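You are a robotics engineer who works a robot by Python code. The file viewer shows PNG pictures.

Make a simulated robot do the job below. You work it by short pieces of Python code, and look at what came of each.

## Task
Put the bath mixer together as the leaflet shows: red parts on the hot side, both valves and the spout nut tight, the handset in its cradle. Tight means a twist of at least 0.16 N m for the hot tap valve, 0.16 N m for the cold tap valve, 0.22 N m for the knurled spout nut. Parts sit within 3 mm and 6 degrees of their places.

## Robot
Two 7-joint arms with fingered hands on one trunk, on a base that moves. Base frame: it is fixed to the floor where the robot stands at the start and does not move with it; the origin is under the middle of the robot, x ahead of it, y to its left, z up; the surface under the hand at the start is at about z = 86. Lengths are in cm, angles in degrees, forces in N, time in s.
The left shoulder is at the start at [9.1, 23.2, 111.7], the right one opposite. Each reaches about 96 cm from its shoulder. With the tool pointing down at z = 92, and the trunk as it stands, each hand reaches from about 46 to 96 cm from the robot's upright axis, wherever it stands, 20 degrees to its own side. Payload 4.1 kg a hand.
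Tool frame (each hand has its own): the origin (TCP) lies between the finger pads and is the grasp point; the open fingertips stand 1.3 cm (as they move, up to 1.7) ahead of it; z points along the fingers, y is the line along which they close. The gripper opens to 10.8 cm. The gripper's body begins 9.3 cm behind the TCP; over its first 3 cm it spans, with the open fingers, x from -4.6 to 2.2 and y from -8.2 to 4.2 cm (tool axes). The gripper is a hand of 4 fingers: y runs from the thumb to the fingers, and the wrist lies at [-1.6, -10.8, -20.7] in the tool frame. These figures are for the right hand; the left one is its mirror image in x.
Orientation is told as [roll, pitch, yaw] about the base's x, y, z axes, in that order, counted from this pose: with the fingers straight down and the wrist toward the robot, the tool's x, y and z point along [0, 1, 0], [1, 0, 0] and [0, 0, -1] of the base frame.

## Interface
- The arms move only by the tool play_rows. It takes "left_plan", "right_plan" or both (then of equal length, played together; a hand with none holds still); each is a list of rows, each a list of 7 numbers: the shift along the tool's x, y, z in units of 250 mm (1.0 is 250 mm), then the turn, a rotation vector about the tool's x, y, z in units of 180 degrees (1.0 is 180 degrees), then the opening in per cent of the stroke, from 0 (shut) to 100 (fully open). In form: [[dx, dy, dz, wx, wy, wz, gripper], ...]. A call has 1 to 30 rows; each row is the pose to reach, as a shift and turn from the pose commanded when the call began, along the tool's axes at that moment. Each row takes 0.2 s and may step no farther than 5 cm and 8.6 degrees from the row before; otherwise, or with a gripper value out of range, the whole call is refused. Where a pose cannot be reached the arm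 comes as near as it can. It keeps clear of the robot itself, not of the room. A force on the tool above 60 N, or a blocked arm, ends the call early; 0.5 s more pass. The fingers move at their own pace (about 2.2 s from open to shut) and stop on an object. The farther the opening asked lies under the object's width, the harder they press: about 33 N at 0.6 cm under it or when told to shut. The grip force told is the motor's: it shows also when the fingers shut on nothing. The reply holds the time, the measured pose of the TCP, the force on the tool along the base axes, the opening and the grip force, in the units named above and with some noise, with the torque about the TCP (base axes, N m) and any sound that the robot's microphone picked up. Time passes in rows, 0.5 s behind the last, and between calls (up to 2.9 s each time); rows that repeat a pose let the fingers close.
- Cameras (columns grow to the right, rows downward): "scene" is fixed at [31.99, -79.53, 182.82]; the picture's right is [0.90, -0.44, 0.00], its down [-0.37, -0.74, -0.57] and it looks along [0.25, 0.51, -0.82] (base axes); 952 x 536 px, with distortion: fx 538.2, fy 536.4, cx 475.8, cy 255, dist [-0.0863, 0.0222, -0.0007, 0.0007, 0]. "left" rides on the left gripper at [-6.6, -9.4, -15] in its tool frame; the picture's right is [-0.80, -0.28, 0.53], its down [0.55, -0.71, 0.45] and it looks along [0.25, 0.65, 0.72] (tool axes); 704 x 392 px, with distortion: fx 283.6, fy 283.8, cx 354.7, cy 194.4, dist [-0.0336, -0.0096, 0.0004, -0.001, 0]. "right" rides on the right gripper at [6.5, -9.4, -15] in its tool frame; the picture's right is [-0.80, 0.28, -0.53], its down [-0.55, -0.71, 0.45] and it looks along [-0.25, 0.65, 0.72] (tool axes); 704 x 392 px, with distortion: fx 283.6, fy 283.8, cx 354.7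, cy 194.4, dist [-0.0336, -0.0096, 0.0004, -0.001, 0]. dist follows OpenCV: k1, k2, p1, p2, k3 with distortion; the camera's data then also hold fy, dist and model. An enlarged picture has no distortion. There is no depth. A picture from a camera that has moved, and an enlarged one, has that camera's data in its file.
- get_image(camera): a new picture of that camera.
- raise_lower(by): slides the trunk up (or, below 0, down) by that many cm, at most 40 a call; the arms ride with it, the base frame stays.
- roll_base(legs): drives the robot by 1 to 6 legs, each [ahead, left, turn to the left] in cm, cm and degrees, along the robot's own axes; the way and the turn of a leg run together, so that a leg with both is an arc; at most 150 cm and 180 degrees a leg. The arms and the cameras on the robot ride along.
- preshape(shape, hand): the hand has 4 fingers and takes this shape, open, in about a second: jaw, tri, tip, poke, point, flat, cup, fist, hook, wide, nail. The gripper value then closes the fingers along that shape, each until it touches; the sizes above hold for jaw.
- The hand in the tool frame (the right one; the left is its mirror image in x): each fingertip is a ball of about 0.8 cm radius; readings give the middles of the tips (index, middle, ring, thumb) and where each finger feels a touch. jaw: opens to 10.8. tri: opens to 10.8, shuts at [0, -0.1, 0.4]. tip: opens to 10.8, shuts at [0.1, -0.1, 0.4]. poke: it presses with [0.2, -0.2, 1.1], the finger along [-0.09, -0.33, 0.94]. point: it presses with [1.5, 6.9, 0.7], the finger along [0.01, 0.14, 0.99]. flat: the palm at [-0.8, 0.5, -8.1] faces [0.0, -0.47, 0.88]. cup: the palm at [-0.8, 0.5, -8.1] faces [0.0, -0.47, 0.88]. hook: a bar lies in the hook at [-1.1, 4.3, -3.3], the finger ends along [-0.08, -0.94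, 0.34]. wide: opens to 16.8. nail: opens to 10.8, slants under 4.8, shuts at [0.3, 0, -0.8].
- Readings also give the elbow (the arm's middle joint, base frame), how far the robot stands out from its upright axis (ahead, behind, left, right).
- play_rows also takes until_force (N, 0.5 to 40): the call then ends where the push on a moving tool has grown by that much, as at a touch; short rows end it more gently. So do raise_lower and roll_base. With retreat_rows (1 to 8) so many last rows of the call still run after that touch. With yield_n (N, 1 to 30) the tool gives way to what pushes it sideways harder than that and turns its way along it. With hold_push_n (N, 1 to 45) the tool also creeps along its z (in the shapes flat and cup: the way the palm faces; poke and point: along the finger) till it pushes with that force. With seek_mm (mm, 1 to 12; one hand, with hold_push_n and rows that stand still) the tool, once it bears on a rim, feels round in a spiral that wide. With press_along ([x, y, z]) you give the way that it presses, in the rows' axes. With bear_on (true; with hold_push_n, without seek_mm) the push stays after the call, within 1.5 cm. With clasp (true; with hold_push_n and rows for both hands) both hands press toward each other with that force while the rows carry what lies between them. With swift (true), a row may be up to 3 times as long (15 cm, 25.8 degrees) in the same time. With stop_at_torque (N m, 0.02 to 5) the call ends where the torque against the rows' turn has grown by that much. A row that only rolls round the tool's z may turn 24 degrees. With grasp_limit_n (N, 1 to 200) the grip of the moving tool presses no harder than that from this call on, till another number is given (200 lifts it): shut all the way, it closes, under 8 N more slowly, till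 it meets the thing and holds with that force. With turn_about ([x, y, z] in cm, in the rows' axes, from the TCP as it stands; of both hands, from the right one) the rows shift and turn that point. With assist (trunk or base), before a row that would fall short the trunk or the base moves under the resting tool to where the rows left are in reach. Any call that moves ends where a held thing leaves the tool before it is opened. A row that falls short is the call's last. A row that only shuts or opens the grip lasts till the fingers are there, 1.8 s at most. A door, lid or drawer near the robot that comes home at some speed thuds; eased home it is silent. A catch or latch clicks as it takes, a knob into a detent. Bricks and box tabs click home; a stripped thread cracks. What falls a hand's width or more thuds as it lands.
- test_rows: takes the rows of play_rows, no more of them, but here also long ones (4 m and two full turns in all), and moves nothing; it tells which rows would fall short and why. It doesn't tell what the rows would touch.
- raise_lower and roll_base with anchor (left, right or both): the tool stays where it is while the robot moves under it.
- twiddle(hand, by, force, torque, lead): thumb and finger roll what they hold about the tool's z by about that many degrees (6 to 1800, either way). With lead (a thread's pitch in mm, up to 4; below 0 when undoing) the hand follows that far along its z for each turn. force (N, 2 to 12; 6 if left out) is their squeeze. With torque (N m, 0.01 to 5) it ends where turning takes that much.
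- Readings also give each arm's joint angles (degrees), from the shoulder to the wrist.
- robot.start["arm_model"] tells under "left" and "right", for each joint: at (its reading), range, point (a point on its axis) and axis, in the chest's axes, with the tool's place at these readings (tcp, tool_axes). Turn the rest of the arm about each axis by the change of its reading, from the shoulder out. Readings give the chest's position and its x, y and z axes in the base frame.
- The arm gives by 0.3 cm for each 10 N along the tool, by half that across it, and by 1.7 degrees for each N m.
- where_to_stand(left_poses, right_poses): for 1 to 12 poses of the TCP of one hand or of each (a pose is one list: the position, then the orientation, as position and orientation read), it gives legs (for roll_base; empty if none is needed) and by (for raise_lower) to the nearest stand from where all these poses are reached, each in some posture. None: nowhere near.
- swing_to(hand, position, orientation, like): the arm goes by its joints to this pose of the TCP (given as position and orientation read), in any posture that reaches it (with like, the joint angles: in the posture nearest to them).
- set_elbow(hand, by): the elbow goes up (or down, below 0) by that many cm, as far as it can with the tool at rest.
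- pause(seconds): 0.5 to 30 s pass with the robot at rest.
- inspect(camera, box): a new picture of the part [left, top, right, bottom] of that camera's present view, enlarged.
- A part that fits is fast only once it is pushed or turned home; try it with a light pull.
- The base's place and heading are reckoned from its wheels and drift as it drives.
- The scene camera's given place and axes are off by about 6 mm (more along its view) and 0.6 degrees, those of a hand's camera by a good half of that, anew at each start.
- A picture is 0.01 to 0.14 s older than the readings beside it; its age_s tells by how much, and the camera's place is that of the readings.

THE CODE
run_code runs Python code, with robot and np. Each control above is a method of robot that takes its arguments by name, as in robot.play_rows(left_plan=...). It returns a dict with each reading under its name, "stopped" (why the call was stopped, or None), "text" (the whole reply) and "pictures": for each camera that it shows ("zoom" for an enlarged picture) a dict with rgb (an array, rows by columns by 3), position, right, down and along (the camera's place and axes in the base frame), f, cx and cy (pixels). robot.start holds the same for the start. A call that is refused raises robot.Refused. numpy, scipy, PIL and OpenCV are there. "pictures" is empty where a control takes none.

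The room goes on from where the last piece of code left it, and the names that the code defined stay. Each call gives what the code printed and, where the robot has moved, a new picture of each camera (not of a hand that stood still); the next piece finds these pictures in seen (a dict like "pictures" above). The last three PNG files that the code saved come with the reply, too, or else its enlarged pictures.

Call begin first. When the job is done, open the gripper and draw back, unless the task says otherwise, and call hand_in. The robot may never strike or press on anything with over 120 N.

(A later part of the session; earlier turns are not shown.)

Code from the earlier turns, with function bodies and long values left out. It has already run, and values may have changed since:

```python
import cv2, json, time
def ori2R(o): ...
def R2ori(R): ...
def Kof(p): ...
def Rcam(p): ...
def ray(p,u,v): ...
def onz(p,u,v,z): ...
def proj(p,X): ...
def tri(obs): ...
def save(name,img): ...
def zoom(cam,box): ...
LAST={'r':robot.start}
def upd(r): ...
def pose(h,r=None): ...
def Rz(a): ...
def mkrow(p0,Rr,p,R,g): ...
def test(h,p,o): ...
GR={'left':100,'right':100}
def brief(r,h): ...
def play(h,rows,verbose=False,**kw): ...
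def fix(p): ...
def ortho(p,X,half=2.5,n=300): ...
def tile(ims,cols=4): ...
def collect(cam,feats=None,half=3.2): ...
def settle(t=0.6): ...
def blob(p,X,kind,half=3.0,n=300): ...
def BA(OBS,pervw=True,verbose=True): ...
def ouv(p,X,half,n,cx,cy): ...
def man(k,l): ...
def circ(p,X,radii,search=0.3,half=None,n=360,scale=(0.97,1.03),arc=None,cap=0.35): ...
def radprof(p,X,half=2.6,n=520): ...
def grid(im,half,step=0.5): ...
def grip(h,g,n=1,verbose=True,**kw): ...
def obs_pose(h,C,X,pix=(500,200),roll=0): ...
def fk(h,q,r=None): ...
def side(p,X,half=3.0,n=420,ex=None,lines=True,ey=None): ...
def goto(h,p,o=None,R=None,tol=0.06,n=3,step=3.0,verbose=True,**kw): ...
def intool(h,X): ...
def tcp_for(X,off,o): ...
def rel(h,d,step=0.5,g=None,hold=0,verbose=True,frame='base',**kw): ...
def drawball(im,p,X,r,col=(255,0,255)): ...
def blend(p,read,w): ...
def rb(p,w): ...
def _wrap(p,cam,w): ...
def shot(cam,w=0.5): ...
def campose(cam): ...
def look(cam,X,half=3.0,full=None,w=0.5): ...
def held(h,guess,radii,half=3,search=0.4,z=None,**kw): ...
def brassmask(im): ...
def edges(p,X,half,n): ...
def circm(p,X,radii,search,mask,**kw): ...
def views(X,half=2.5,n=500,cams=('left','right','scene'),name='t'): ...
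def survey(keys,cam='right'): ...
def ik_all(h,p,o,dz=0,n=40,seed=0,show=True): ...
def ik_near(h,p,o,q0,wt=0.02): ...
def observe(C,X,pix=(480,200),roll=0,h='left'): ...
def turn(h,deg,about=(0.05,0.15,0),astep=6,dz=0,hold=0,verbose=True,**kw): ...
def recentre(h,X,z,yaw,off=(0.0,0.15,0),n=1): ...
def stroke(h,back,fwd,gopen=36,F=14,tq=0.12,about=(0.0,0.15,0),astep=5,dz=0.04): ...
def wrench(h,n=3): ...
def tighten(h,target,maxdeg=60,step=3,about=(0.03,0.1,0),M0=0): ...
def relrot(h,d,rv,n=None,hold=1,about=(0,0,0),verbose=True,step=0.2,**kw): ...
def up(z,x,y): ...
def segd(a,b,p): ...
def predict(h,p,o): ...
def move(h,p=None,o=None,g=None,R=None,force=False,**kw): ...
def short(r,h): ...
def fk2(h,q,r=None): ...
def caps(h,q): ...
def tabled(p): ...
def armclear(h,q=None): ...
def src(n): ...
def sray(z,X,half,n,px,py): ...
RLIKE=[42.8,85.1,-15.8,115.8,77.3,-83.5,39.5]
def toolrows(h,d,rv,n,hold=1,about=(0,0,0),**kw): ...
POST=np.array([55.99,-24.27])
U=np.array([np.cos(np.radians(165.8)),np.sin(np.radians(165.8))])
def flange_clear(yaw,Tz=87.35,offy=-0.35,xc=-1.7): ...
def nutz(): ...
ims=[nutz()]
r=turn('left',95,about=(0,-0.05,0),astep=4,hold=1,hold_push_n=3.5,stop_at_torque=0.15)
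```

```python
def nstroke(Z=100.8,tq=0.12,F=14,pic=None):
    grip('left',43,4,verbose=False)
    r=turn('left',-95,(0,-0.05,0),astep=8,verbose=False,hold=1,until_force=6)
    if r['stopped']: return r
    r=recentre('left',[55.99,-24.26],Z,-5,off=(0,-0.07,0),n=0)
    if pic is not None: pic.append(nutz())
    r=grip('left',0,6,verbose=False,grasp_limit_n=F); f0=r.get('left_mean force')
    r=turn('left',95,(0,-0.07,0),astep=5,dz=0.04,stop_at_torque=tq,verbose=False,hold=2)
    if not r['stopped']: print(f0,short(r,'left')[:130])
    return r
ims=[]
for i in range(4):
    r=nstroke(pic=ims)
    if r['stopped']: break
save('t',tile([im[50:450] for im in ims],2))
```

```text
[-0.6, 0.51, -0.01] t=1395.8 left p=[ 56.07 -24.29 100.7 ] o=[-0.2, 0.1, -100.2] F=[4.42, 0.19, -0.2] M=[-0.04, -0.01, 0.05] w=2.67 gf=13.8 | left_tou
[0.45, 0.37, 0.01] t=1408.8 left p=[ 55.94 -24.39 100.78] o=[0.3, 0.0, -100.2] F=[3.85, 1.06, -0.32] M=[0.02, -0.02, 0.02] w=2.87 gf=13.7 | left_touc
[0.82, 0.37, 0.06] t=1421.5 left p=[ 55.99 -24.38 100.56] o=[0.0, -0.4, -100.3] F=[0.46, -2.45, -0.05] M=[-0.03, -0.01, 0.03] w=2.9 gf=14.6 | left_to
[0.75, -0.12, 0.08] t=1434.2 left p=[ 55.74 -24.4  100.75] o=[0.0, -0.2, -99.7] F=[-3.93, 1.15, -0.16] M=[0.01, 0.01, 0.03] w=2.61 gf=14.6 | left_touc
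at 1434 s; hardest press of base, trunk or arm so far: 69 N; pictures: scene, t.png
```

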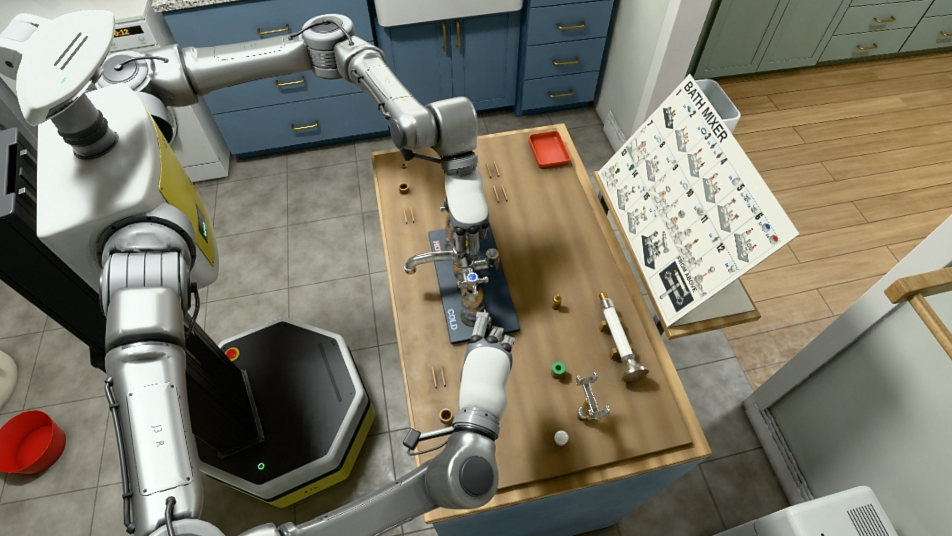

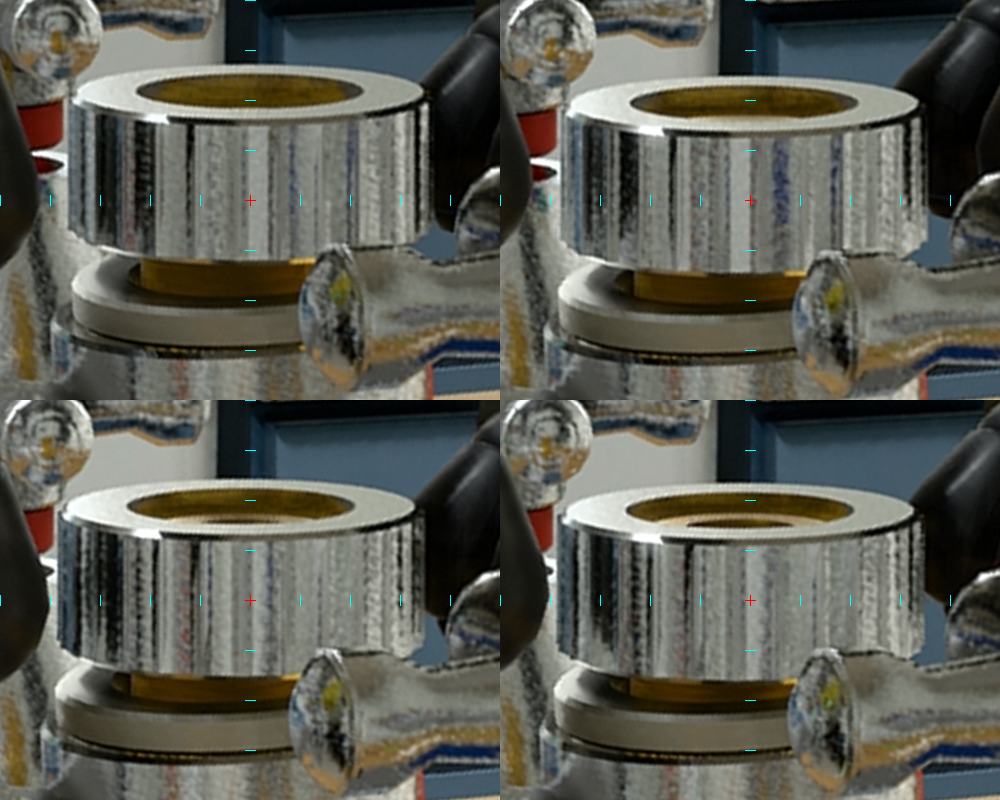

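```python
ims=[]
for i in range(6):
    r=nstroke(pic=ims,Z=100.75,tq=0.10)
    if r['stopped']: break
print([l for l in r['text'].split('\n') if l.startswith(('robot x','chest pos','heard'))])
save('t',tile([im[50:450] for im in ims],3))
```

```text
[0.6, -0.28, 0.03] t=1447.0 left p=[ 55.86 -24.52 100.68] o=[0.2, -0.2, -100.0] F=[-2.88, -0.15, 0.15] M=[-0.01, 0.03, 0.04] w=2.62 gf=14.4 | left_to
[0.12, 0.66, 0.23] t=1459.6 left p=[ 55.86 -24.5  100.51] o=[-0.3, -0.2, -100.0] F=[-5.28, 4.8, 0.02] M=[0.04, 0.01, 0.07] w=2.76 gf=13.6 | left_touc
[0.41, 0.16, 0.0] t=1472.7 left p=[ 55.81 -24.35 100.57] o=[0.3, -0.1, -100.2] F=[1.68, -0.73, 0.3] M=[0.0, 0.01, 0.06] w=2.73 gf=9.7 | left_touch: 
[1.08, -0.11, 0.13] t=1485.2 left p=[ 56.04 -24.42 100.66] o=[0.4, -0.2, -100.0] F=[-1.16, -3.71, 0.01] M=[-0.05, -0.01, 0.06] w=2.82 gf=13.8 | left_t
[0.39, 0.3, -0.11] t=1498.4 left p=[ 55.86 -24.35 100.72] o=[-0.2, -0.1, -100.3] F=[1.53, -1.0, -0.09] M=[-0.01, -0.04, 0.06] w=2.85 gf=14.0 | left_t
t=1510.7 left p=[ 56.03 -24.3  100.86] o=[0.0, -0.5, -81.2] F=[-2.3, -0.3, 0.5] M=[-0.04, 0.0, 0.14] w=2.66 gf=13.9 STOP:stopped in row 16 (left hand): the torque grew by the amount asked; the commanded pose is now the measured one | left_touch: [[-0.7, 1.52, 0.34], [0.76, 1.47, 0.32], -, [0.12, -1.83, 0.32]]
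['robot x, y, heading: [-0.07, 0.1, 0.0]', 'chest position: [0.34, -0.32, 119.19]']
at 1511 s; hardest press of base, trunk or arm so far: 69 N; pictures: scene, left, t.png
```

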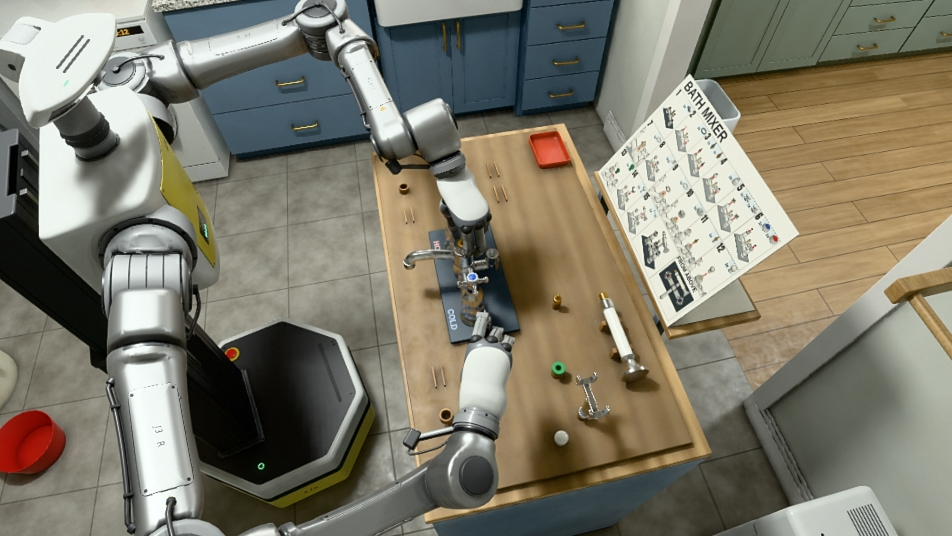

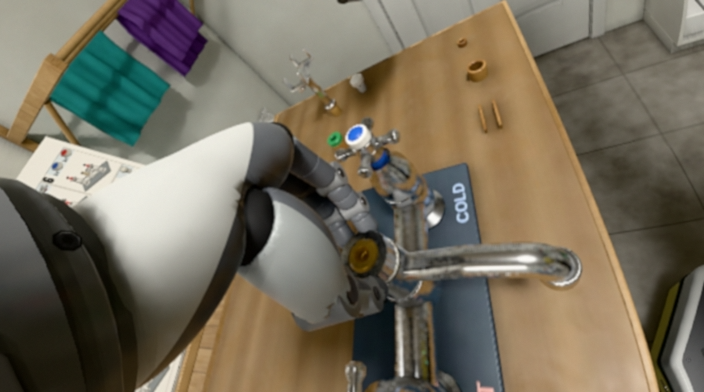

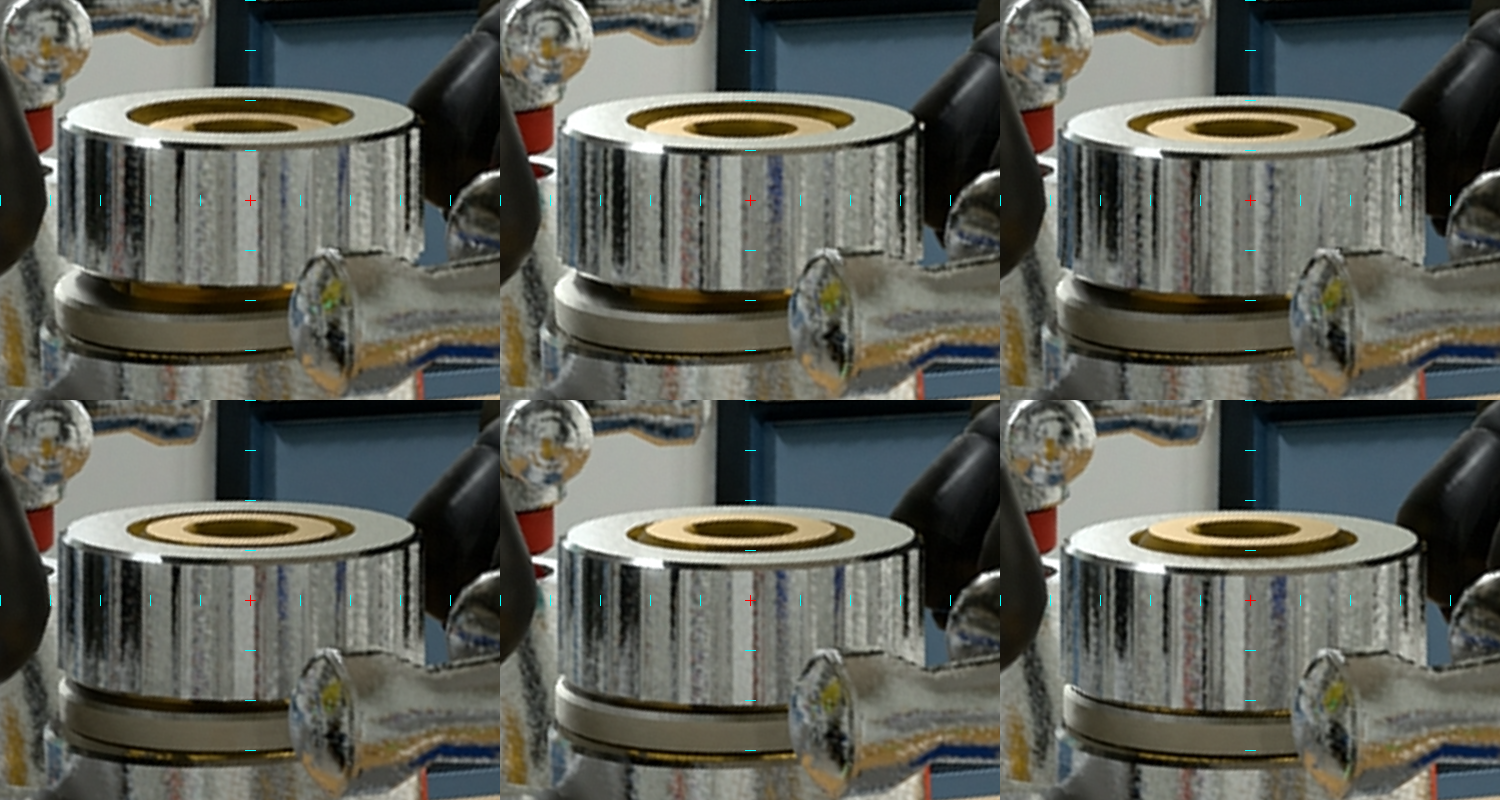

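```python
def spoutdir(show=True):
    Xr=np.array([*(POST+10.7*U),96.7]); ims=[]
    for cam in ('scene','left','right'):
        z=look(cam,Xr,3)
        if z is None: continue
        d=Xr-z['position']; el=np.degrees(np.arctan2(-d[2],np.hypot(d[0],d[1]))); ex=np.array([d[1],-d[0]])/np.hypot(d[0],d[1]); print(cam,ex,round(el),end='; ')
        ims.append(grid(ortho(z,Xr,2.5,400),2.5) if el>40 else side(z,Xr,2.5,400))
    print(); return ims
save('t',tile(spoutdir(),3)); print(armclear('right'),armclear('left'),wrench('left',2))
```

```text
scene [ 0.97 -0.23] 55; left [-0.9   0.44] 72; right [ 0.95 -0.32] 16; 
(8.3, 'j6-table') (10.0, 'wrist-hot') (array([-2.06, -0.31,  0.38]), array([-0.01, -0.  ,  0.1 ]))
at 1512 s; hardest press of base, trunk or arm so far: 69 N; pictures: scene, t.png
```

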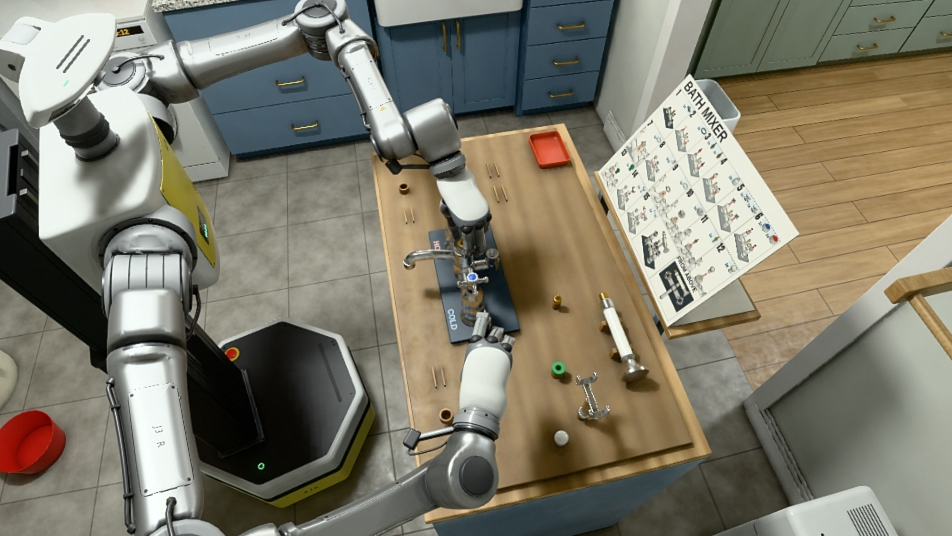

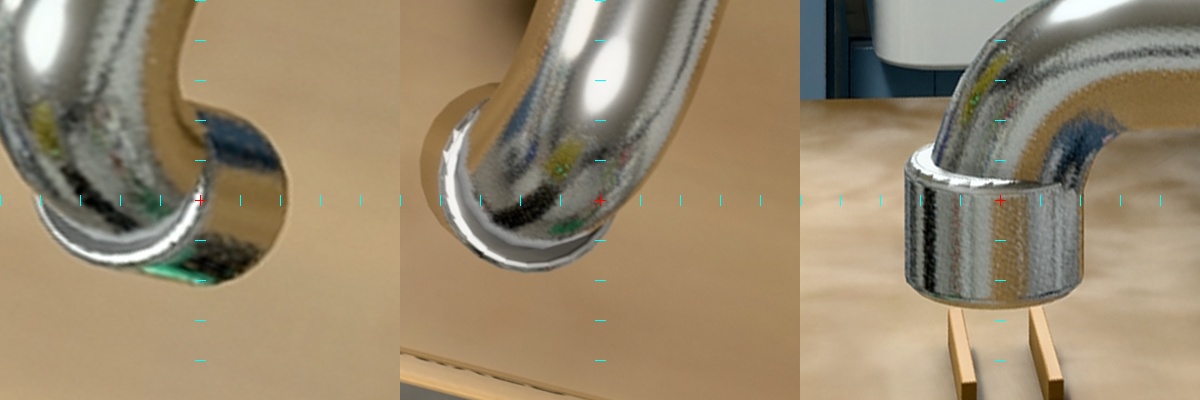

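```python
r=turn('left',-25,(0,-0.07,0),astep=3,hold=2)
ims=spoutdir()
r=grip('left',46,4,verbose=False)
r=rel('left',[0,0,8],step=0.8,until_force=4)
r=move('left',[50,-8,110],[0,-20,-80],verbose=False)
r=robot.preshape(shape='poke',hand='left'); LAST['r']=r; print([ (k,v) for k,v in r.items() if 'left' in k and 'tip' in k])
r=grip('left',0,3)
for yw in (-75,-85,-95): print(predict('left',[46.3,-18,96.5],[0,-45,yw]),test('left',[46.3,-18,96.5],[0,-45,yw])[:50])
save('t',tile(ims,3))
```

```text
t=1514.5 left p=[ 56.04 -24.32 100.86] o=[0.1, -0.3, -56.5] F=[-0.07, -1.46, 0.02] M=[0.0, 0.01, -0.06] w=2.65 gf=14.5 | left_touch: [[-0.69, 1.44, 0.36], [0.82, 1.51, 0.32], -, [0.22, -1.91, 0.31]]
scene [ 0.97 -0.23] 55; left [-1.   -0.07] 86; right [ 0.95 -0.32] 16; 
t=1520.0 left p=[ 56.04 -24.26 108.82] o=[0.0, -0.4, -56.4] F=[-0.6, -0.2, 1.0] M=[0.0, -0.03, 0.0] w=4.93 gf=0.1
[('left_fingertips', [[-0.31, 0.25, 0.43], [0.95, -0.37, -4.48], [2.68, -0.76, -5.61], [-0.68, -0.2, -4.22]])]
t=1524.1 left p=[ 49.85  -8.22 110.01] o=[0.1, -19.7, -79.9] F=[0.05, 0.11, -0.18] M=[-0.01, -0.01, -0.04] w=0.0 gf=0.1 | left joints allow a turn about the tool's z of: [10.0, -130.0] | hardest press of base, trunk or arm so far: 69 N | stops so far: 1 [[-0.32, -0.04, 0.3], [1.01, -0.42, -5.1], [2.7, -0.78, -5.91], [-0.54, -0.34, -4.38]]
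(6.0, 'fore2-table') every row is in reach
(5.6, 'fore2-table') every row is in reach
(7.7, 'wrist-table') every row is in reach
at 1524 s; hardest press of base, trunk or arm so far: 69 N; pictures: scene, left, t.png
```

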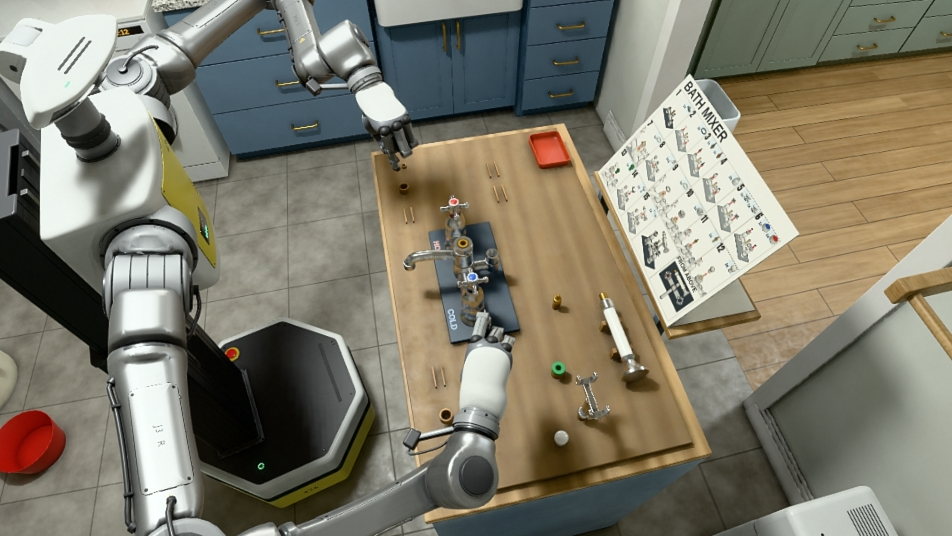

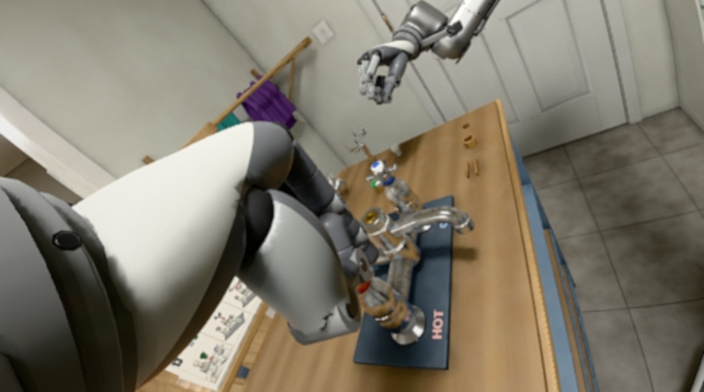

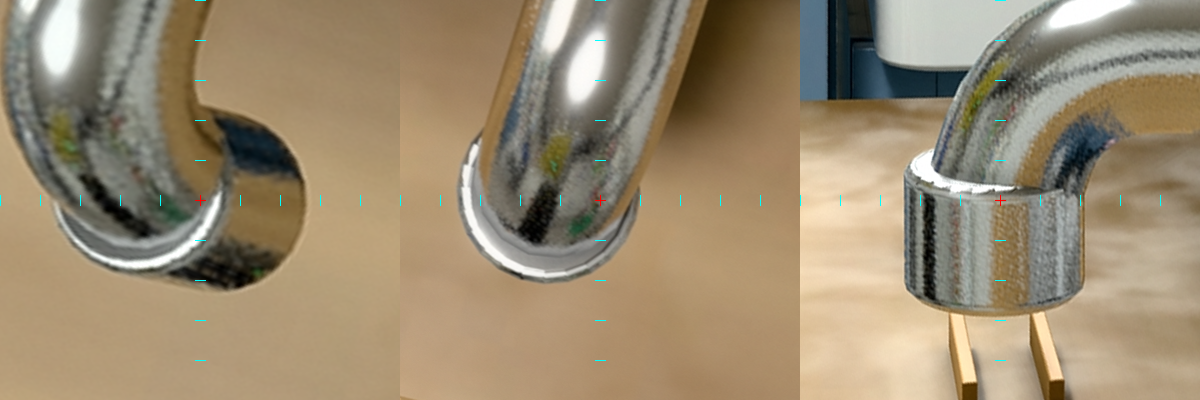

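```python
o=[0,-40,-88]; BT=np.array([-0.32,-0.04,0.3]); V=np.array([0.245,0.969,0]); A0=np.array([45.62,-21.65,96.1])
T=tcp_for(A0+V*3.8,BT,o); print(T,predict('left',T,o))
r=move('left',T+[-1,3,8],o,verbose=False)
r=goto('left',T,o,n=1,step=1,until_force=4); print(LAST['r']['left_joint angles'],armclear('left'))
r=rel('left',-V*1.0,step=0.15,until_force=3)
r=rel('left',-V*0.6,step=0.05,until_force=4,hold=2)
save('t',tile(spoutdir(),3))
```

```text
[ 46.87 -17.79  96.36] (7.2, 'fore2-table')
t=1530.7 left p=[ 46.86 -17.81  96.08] o=[-0.5, -40.1, -87.7] F=[-0.3, -0.3, 0.0] M=[-0.01, -0.01, -0.03] w=0.0 gf=0.1
[56.7, 34.2, -74.2, 119.8, 42.2, -15.5, 21.2] (7.7, 'fore2-table')
t=1532.4 left p=[ 46.6  -18.81  96.22] o=[-0.4, -40.1, -87.7] F=[0.7, 0.5, -0.1] M=[0.01, -0.04, 0.01] w=0.0 gf=0.1
t=1535.3 left p=[ 46.44 -19.29  96.26] o=[-0.5, -40.1, -87.7] F=[0.96, 1.64, -0.27] M=[0.03, 0.01, 0.0] w=0.0 gf=0.1 | left_touch: [[-0.41, 0.6, 1.31], -, -, -]
scene [ 0.97 -0.23] 55; left [-0.95 -0.3 ] 15; right [ 0.95 -0.32] 16;
at 1535 s; hardest press of base, trunk or arm so far: 69 N; pictures: scene, left, t.png
```

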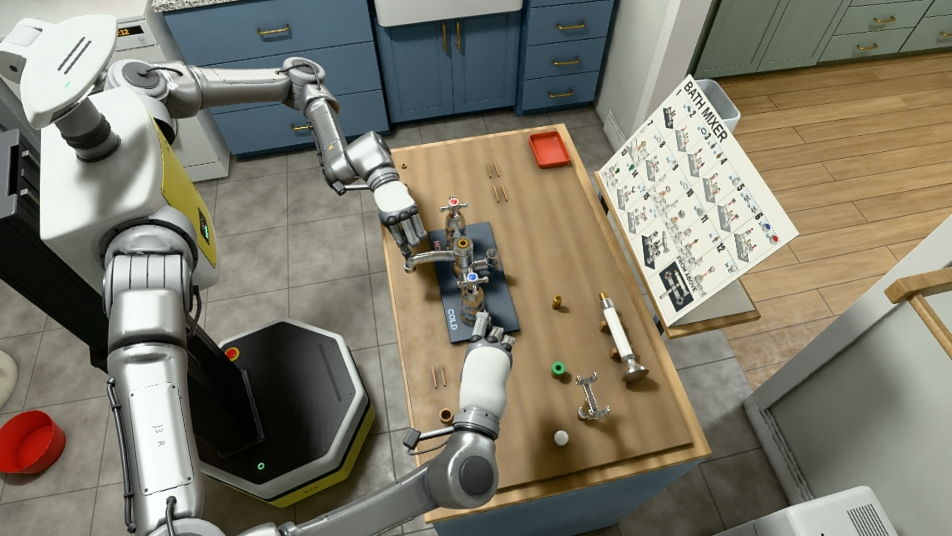

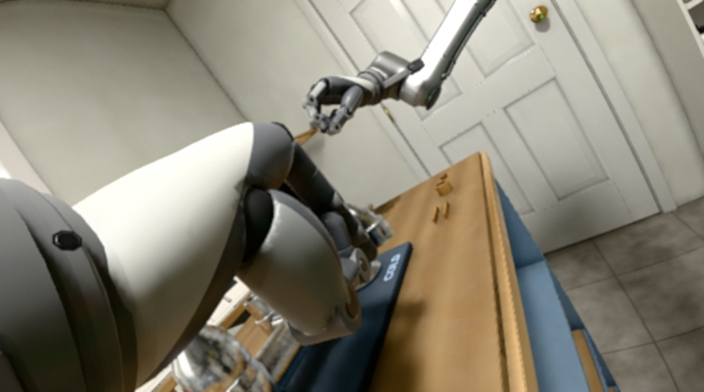

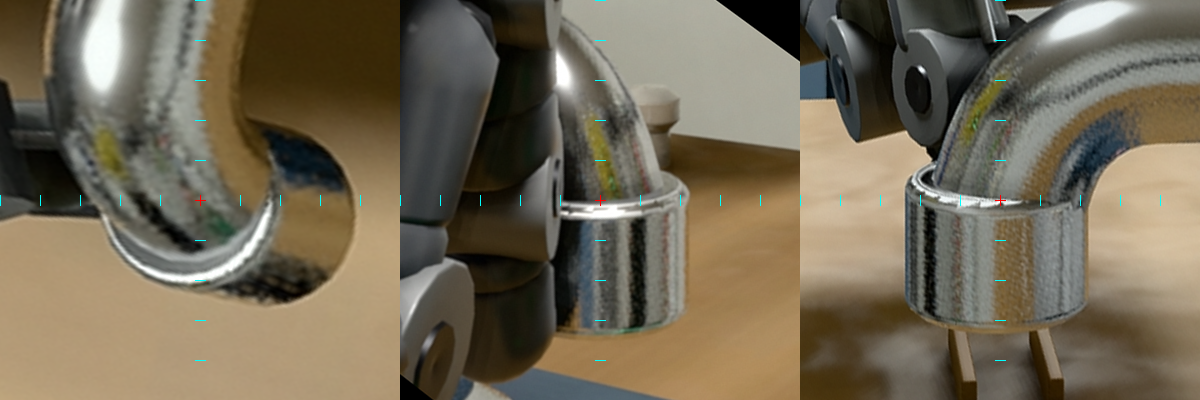

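```python
r=rel('left',-V*0.15,step=0.05,until_force=4,hold=2)
r=rel('right',[-1,-2,11],step=2,verbose=False)
r=robot.swing_to(hand='right',position=[54,-42,116],orientation=[0,0,40],like=RLIKE); LAST['r']=r; print(short(r,'right')[:120],r['right_joint angles']); print(short(r,'left'))
r=robot.preshape(shape='tri',hand='right'); LAST['r']=r; GR['right']=100; r=grip('right',43,5,verbose=False)
o=[0,0,65]
r=move('right',tcp_for([55.99,-24.27,109],(0,0.05,0),o),o,verbose=False); print(r['right_joint angles'])
r=goto('right',tcp_for([55.99,-24.27,102.4],(0,0.05,0),o),o,n=1,step=1,until_force=5)
Xn=np.array([55.99,-24.27,100.8]); z=look('right',Xn,3.5,w=1); c=circ(z,Xn,[1.13,1.78],0.4); t=intool('right',c['X']); print(t,c['s']); print(short(LAST['r'],'left'))
save('t',tile([cv2.resize(c['im'],(400,400))]+spoutdir(),4))
```

```text
t=1536.8 left p=[ 46.47 -19.64  96.2 ] o=[-0.5, -40.1, -87.7] F=[0.46, 0.24, 0.2] M=[0.01, 0.02, -0.04] w=0.0 gf=0.1
t=1541.6 right p=[ 53.89 -41.87 115.99] o=[0.4, -0.3, 40.0] F=[0.0, -0.7, 0.1] M=[-0.01, -0.02, 0.0] w=0.0 gf=0.1 [33.3, 90.9, -3.5, 115.1, 107.3, -76.4, -1.7]
t=1541.6 left p=[ 46.41 -19.6   96.17] o=[-0.6, -40.1, -87.7] F=[-0.2, -0.3, 0.4] M=[0.02, -0.02, -0.01] w=0.0 gf=0.0
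[49.8, 68.5, -21.7, 122.5, 98.6, -80.0, -4.0]
t=1551.1 right p=[ 56.02 -24.23 102.55] o=[0.4, 0.0, 65.4] F=[-0.5, -0.3, 0.4] M=[0.02, 0.01, -0.03] w=4.68 gf=0.0
[-0.01  0.03  1.75] 1.0070000000000001
t=1551.1 left p=[ 46.43 -19.58  96.16] o=[-0.5, -40.2, -87.8] F=[-0.7, -0.3, 0.2] M=[0.0, -0.02, 0.0] w=0.0 gf=0.0
scene [ 0.97 -0.23] 55; left [-0.95 -0.31] 15; right [1.   0.08] 69;
at 1551 s; hardest press of base, trunk or arm so far: 69 N; pictures: scene, right, t.png
```

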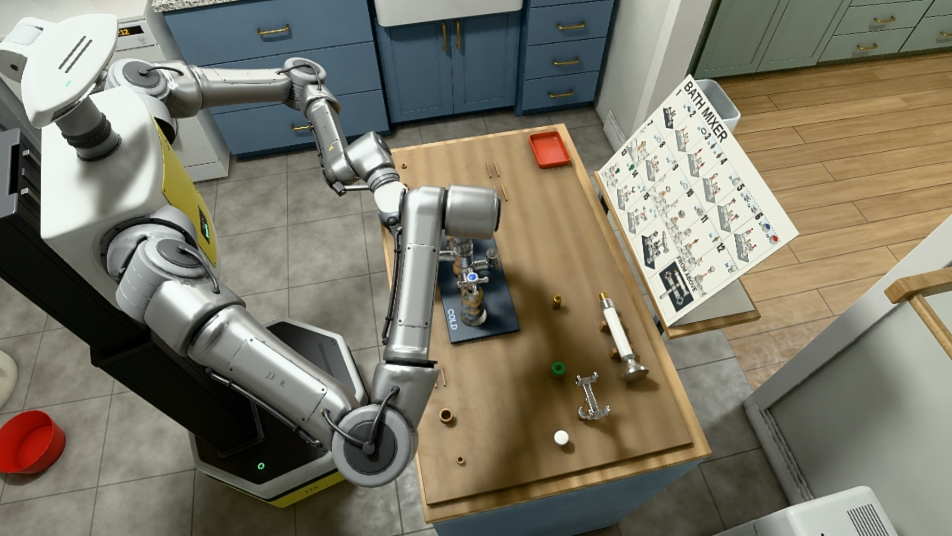

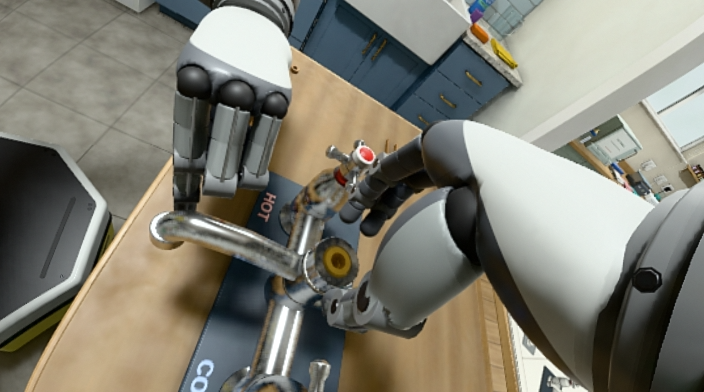

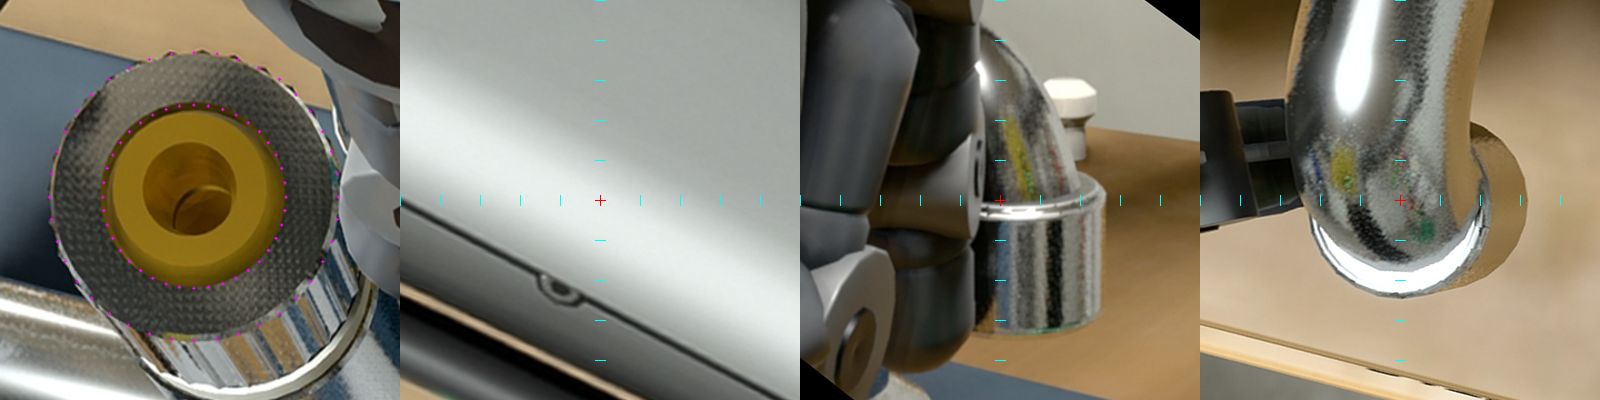

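```python
r=rel('right',[0,0,-1.85],step=0.2,until_force=4,hold=1)
F0,M0=wrench('right',3); print(F0,M0)
r=grip('right',0,7,grasp_limit_n=22)
def tighten2(h,target,maxdeg,step,about,M0=0):
    tot=0
    while tot<maxdeg:
        r=turn(h,step,about,astep=1.5,hold=1,verbose=False); tot+=step
        m=r[h+'_moment'][2]; F,M=wrench(h,2); mz=(2*M[2]+m)/3-M0; L=LAST['r']
        print(f"{tot:.0f}deg yaw={L[h+'_orientation'][2]} Mz={mz:.3f} F={F} w={L[h+'_grip_width']} left F={L.get('left_mean force',L['left_force'])}")
        if r['stopped'] or mz>target: break
        if mz>target*0.7: step=min(step,2)
    return mz
mz=tighten2('right',0.2,40,4,(0.02,0.03,0))
save('t',tile(spoutdir()[1:],2))
```

```text
t=1553.5 right p=[ 56.   -24.14 100.6 ] o=[0.4, 0.0, 65.4] F=[-0.8, 0.6, 0.0] M=[-0.02, 0.01, -0.02] w=4.68 gf=0.1
[0.03 0.03 0.05] [-0.    0.01 -0.01]
t=1557.7 right p=[ 56.02 -24.21 100.52] o=[0.4, 0.1, 65.4] F=[-0.11, -0.68, 0.02] M=[-0.01, 0.0, 0.0] w=2.59 gf=22.3 | right joints allow a turn about the tool's z of: [150.0, -180.0] | hardest press of base, trunk or arm so far: 69 N | stops so far: 1 | right_touch: [[0.69, 1.56, 0.37], [-0.71, 1.62, 0.38], -, [-0.1, -1.69, 0.31]] [[1.0, 2.0, 0.49], [-0.97, 1.98, 0.4], [-2.74, -0.53, -7.06], [-0.1, -2.26, 0.27]]
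4deg yaw=61.4 Mz=0.080 F=[-0.17 -2.24  0.62] w=2.54 left F=[0.42, 0.49, -0.29]
8deg yaw=57.4 Mz=0.100 F=[-1.6   1.25 -0.01] w=2.45 left F=[0.34, -0.06, 0.07]
12deg yaw=53.5 Mz=0.127 F=[-2.07 -0.96  0.15] w=2.44 left F=[0.13, 0.55, -0.26]
16deg yaw=49.5 Mz=0.073 F=[-1.71 -1.57  0.46] w=2.45 left F=[0.01, 0.33, -0.14]
20deg yaw=45.6 Mz=0.167 F=[-0.13 -3.17  0.08] w=2.43 left F=[0.67, 1.73, -0.15]
22deg yaw=43.7 Mz=0.163 F=[-2.9  -0.46  0.3 ] w=2.42 left F=[0.7, 2.8, 0.03]
24deg yaw=41.4 Mz=0.170 F=[-0.49  1.57  0.4 ] w=2.42 left F=[1.5, 1.8, -0.38]
26deg yaw=39.7 Mz=0.123 F=[-1.64  1.4  -0.28] w=2.42 left F=[-0.31, 1.92, -0.11]
28deg yaw=37.7 Mz=0.210 F=[-0.84  1.12  0.07] w=2.43 left F=[-0.66, 3.89, 0.17]
scene [ 0.97 -0.23] 55; left [-0.95 -0.31] 15; right [ 0.97 -0.24] 81;
at 1579 s; hardest press of base, trunk or arm so far: 69 N; pictures: scene, right, t.png
```

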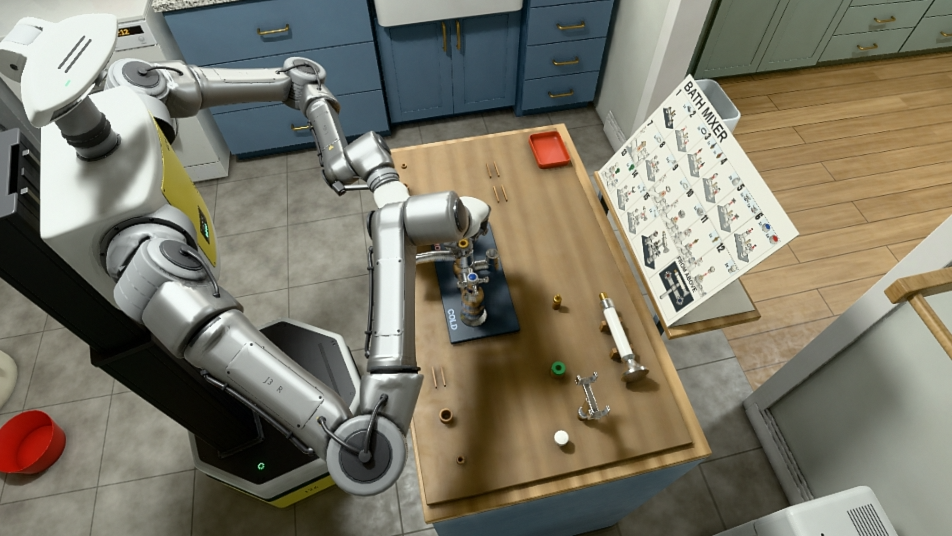

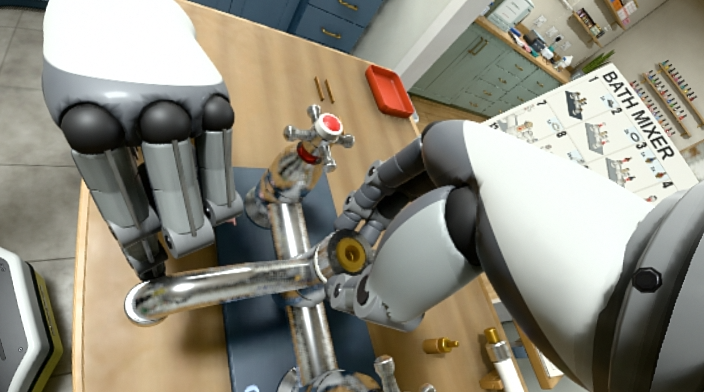

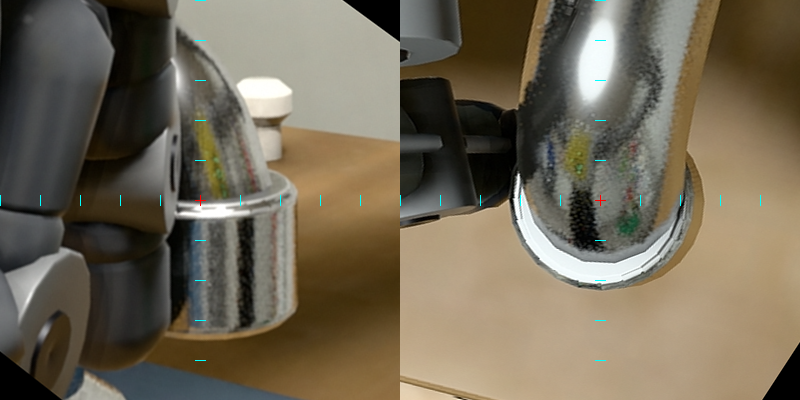

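```python
r=grip('right',0,3,grasp_limit_n=26,verbose=False)
def tighten3(h,target,maxdeg,step,about):
    tot=0
    while tot<maxdeg:
        r=turn(h,step,about,astep=1.5,hold=1,verbose=False); tot+=step
        m=r[h+'_moment'][2]; F,M=wrench(h,2); mz=(2*M[2]+m)/3; L=LAST['r']
        hd=[l for l in r['text'].split('\n') if 'heard' in l]
        print(f"{tot:.0f}deg yaw={L[h+'_orientation'][2]} Mz={m:.2f},{M[2]:.3f} F={F} w={L[h+'_grip_width']} left F={L.get('left_mean force',L['left_force'])}",hd)
        if r['stopped'] or mz>target or hd: break
    return mz
mz=tighten3('right',0.33,27,3,(0.02,0.03,0))
save('t',tile(spoutdir()[1:],2))
```

```text
3deg yaw=34.9 Mz=0.25,0.245 F=[-1.26  0.72  0.09] w=2.47 left F=[0.57, 4.02, 0.15] []
6deg yaw=31.8 Mz=0.22,0.230 F=[-1.23  0.29  0.02] w=2.45 left F=[0.65, 3.36, 0.31] []
9deg yaw=28.9 Mz=0.28,0.290 F=[-1.18  0.48 -0.03] w=2.45 left F=[1.38, 3.02, 0.29] []
12deg yaw=25.6 Mz=0.18,0.215 F=[-1.52  1.08  0.22] w=2.45 left F=[-0.29, 1.23, 0.03] []
15deg yaw=22.9 Mz=0.31,0.340 F=[-0.78  0.79 -0.1 ] w=2.45 left F=[-0.63, 3.65, -0.16] []
18deg yaw=19.9 Mz=0.34,0.290 F=[-1.36  0.15  0.57] w=2.41 left F=[1.34, 4.3, 0.17] []
21deg yaw=16.7 Mz=0.33,0.305 F=[-2.15 -1.41  0.11] w=2.4 left F=[0.51, 0.86, 0.01] []
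24deg yaw=13.8 Mz=0.36,0.270 F=[-0.08  1.56  0.3 ] w=2.4 left F=[-0.23, 1.41, 0.12] []
27deg yaw=10.9 Mz=0.43,0.425 F=[-0.61 -0.41  0.1 ] w=2.4 left F=[-0.6, 3.12, -0.1] []
scene [ 0.97 -0.23] 55; left [-0.95 -0.31] 15;
at 1599 s; hardest press of base, trunk or arm so far: 69 N; pictures: scene, right, t.png
```

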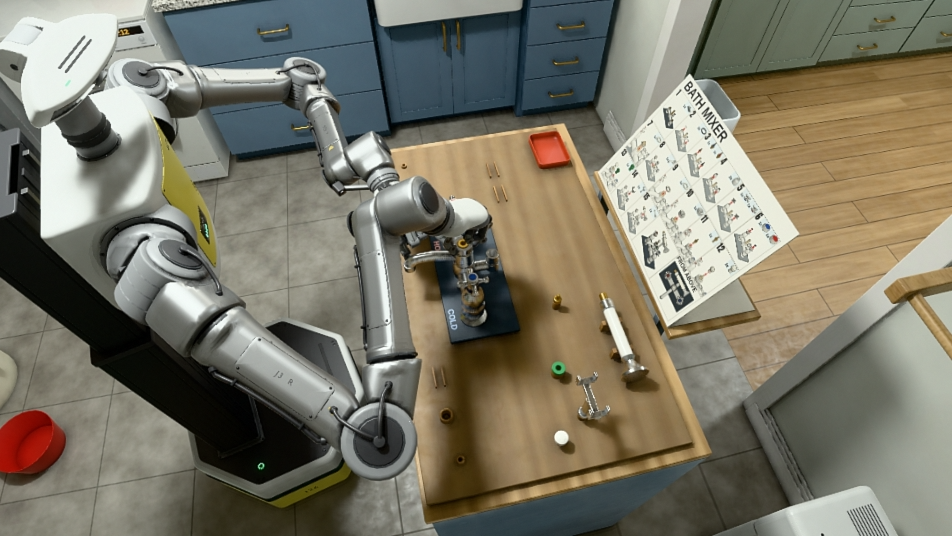

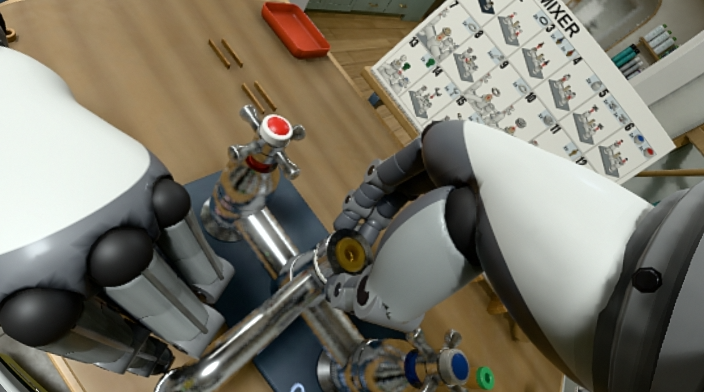

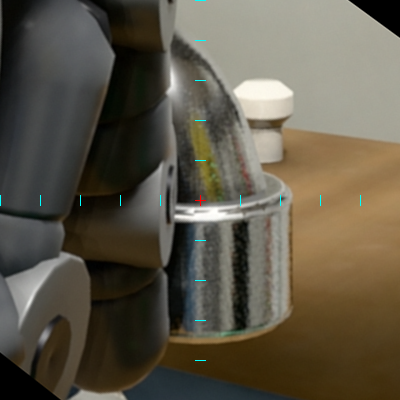

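```python
Xr=np.array([*(POST+10.7*U),96.7])
def tipim(): 
    z=look('scene',Xr,3); return grid(ortho(z,Xr,2.0,320),2.0)
ims=[tipim()]
print(wrench('right',3))
for i in range(7):
    r=rel('left',-V*0.06,step=0.06,hold=3,verbose=False)
    print(i,r['left_position'],r.get('left_mean force'),'right Mz',r['right_moment'][2]); ims.append(tipim())
    if r.get('left_mean force',[0,0,0])[1]>7: break
save('t',tile(ims,4))
```

```text
(array([-0.48, -0.71, -0.01]), array([ 0.01, -0.02,  0.39]))
0 [46.4, -19.27, 96.08] [-0.92, 5.5, 0.41] right Mz 0.41
1 [46.4, -19.32, 96.15] [-1.1, 6.31, -0.05] right Mz 0.41
2 [46.53, -19.64, 96.14] [2.48, 7.61, -0.01] right Mz 0.38
at 1604 s; hardest press of base, trunk or arm so far: 69 N; pictures: scene, t.png
```

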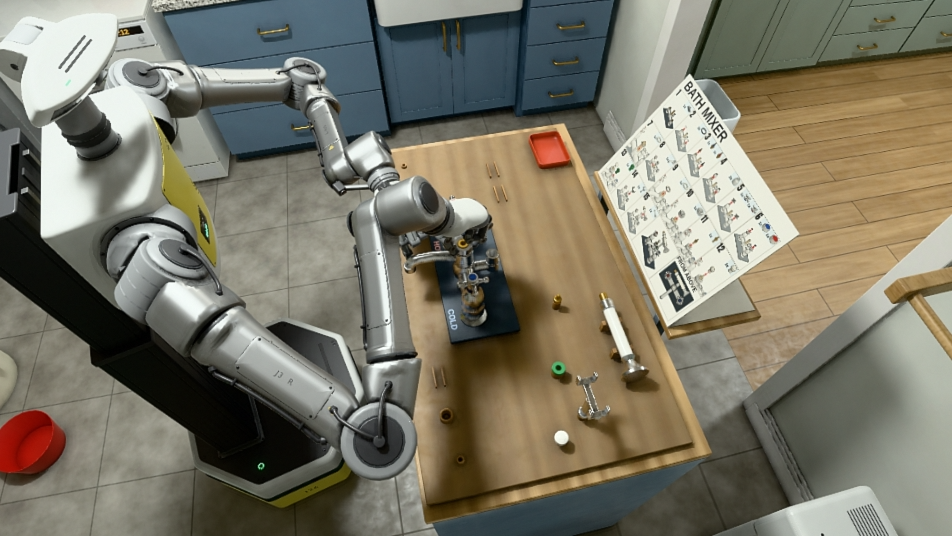

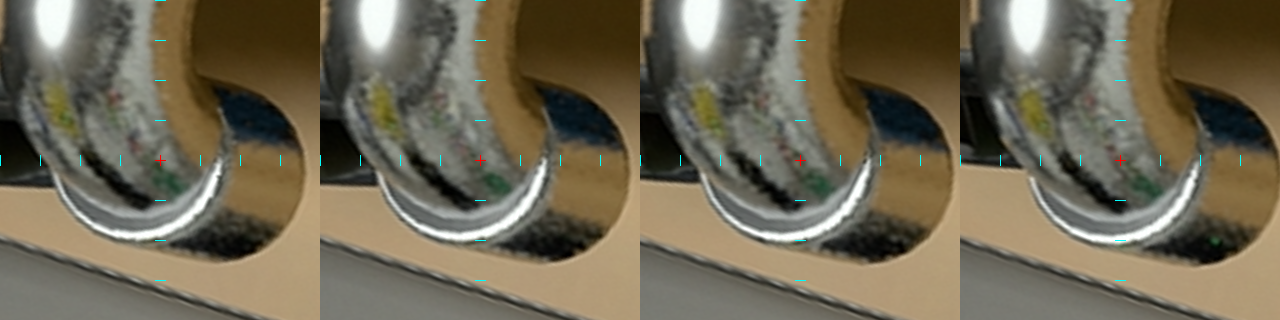

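```python
r=rel('left',V*0.5,step=0.1,hold=2); ims=[tipim()]
r=grip('right',40,3,verbose=False); r=grip('right',0,6,grasp_limit_n=24,verbose=False); print(wrench('right',3)); ims.append(tipim())
r=rel('left',-V*0.25,step=0.1,hold=2,verbose=False)
for i in range(8):
    r=rel('left',-V*0.09,step=0.05,hold=3,verbose=False); Fl=r.get('left_mean force'); F,M=wrench('right',2)
    print(i,r['left_position'],Fl,'right Mz',M[2]); ims.append(tipim())
    if Fl[1]>11: break
save('t',tile(ims,5))
```

```text
t=1606.3 left p=[ 46.4  -19.23  96.11] o=[-0.5, -40.2, -87.8] F=[-0.06, 0.18, -0.17] M=[-0.01, 0.01, 0.02] w=0.0 gf=0.0
(array([-1.04, -3.92, -0.02]), array([-0.02, -0.04,  0.04]))
0 [46.38, -19.49, 96.05] [0.0, 1.33, 0.09] right Mz 0.034999999999999996
1 [46.51, -19.57, 96.18] [0.58, 4.01, 0.16] right Mz -0.06
2 [46.5, -19.61, 96.15] [2.41, 5.03, 0.26] right Mz 0.08499999999999999
3 [46.34, -19.6, 96.2] [1.22, 6.52, 0.16] right Mz 0.105
4 [46.31, -19.65, 96.2] [2.97, 6.82, 0.48] right Mz 0.1
5 [46.47, -19.78, 96.11] [2.96, 7.25, 0.6] right Mz 0.12
6 [46.18, -20.08, 96.17] [3.1, 4.44, 1.24] right Mz 0.075
7 [46.07, -20.05, 96.23] [-0.34, 4.37, 0.29] right Mz 0.1
at 1633 s; hardest press of base, trunk or arm so far: 69 N; pictures: scene, right, left, t.png
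```

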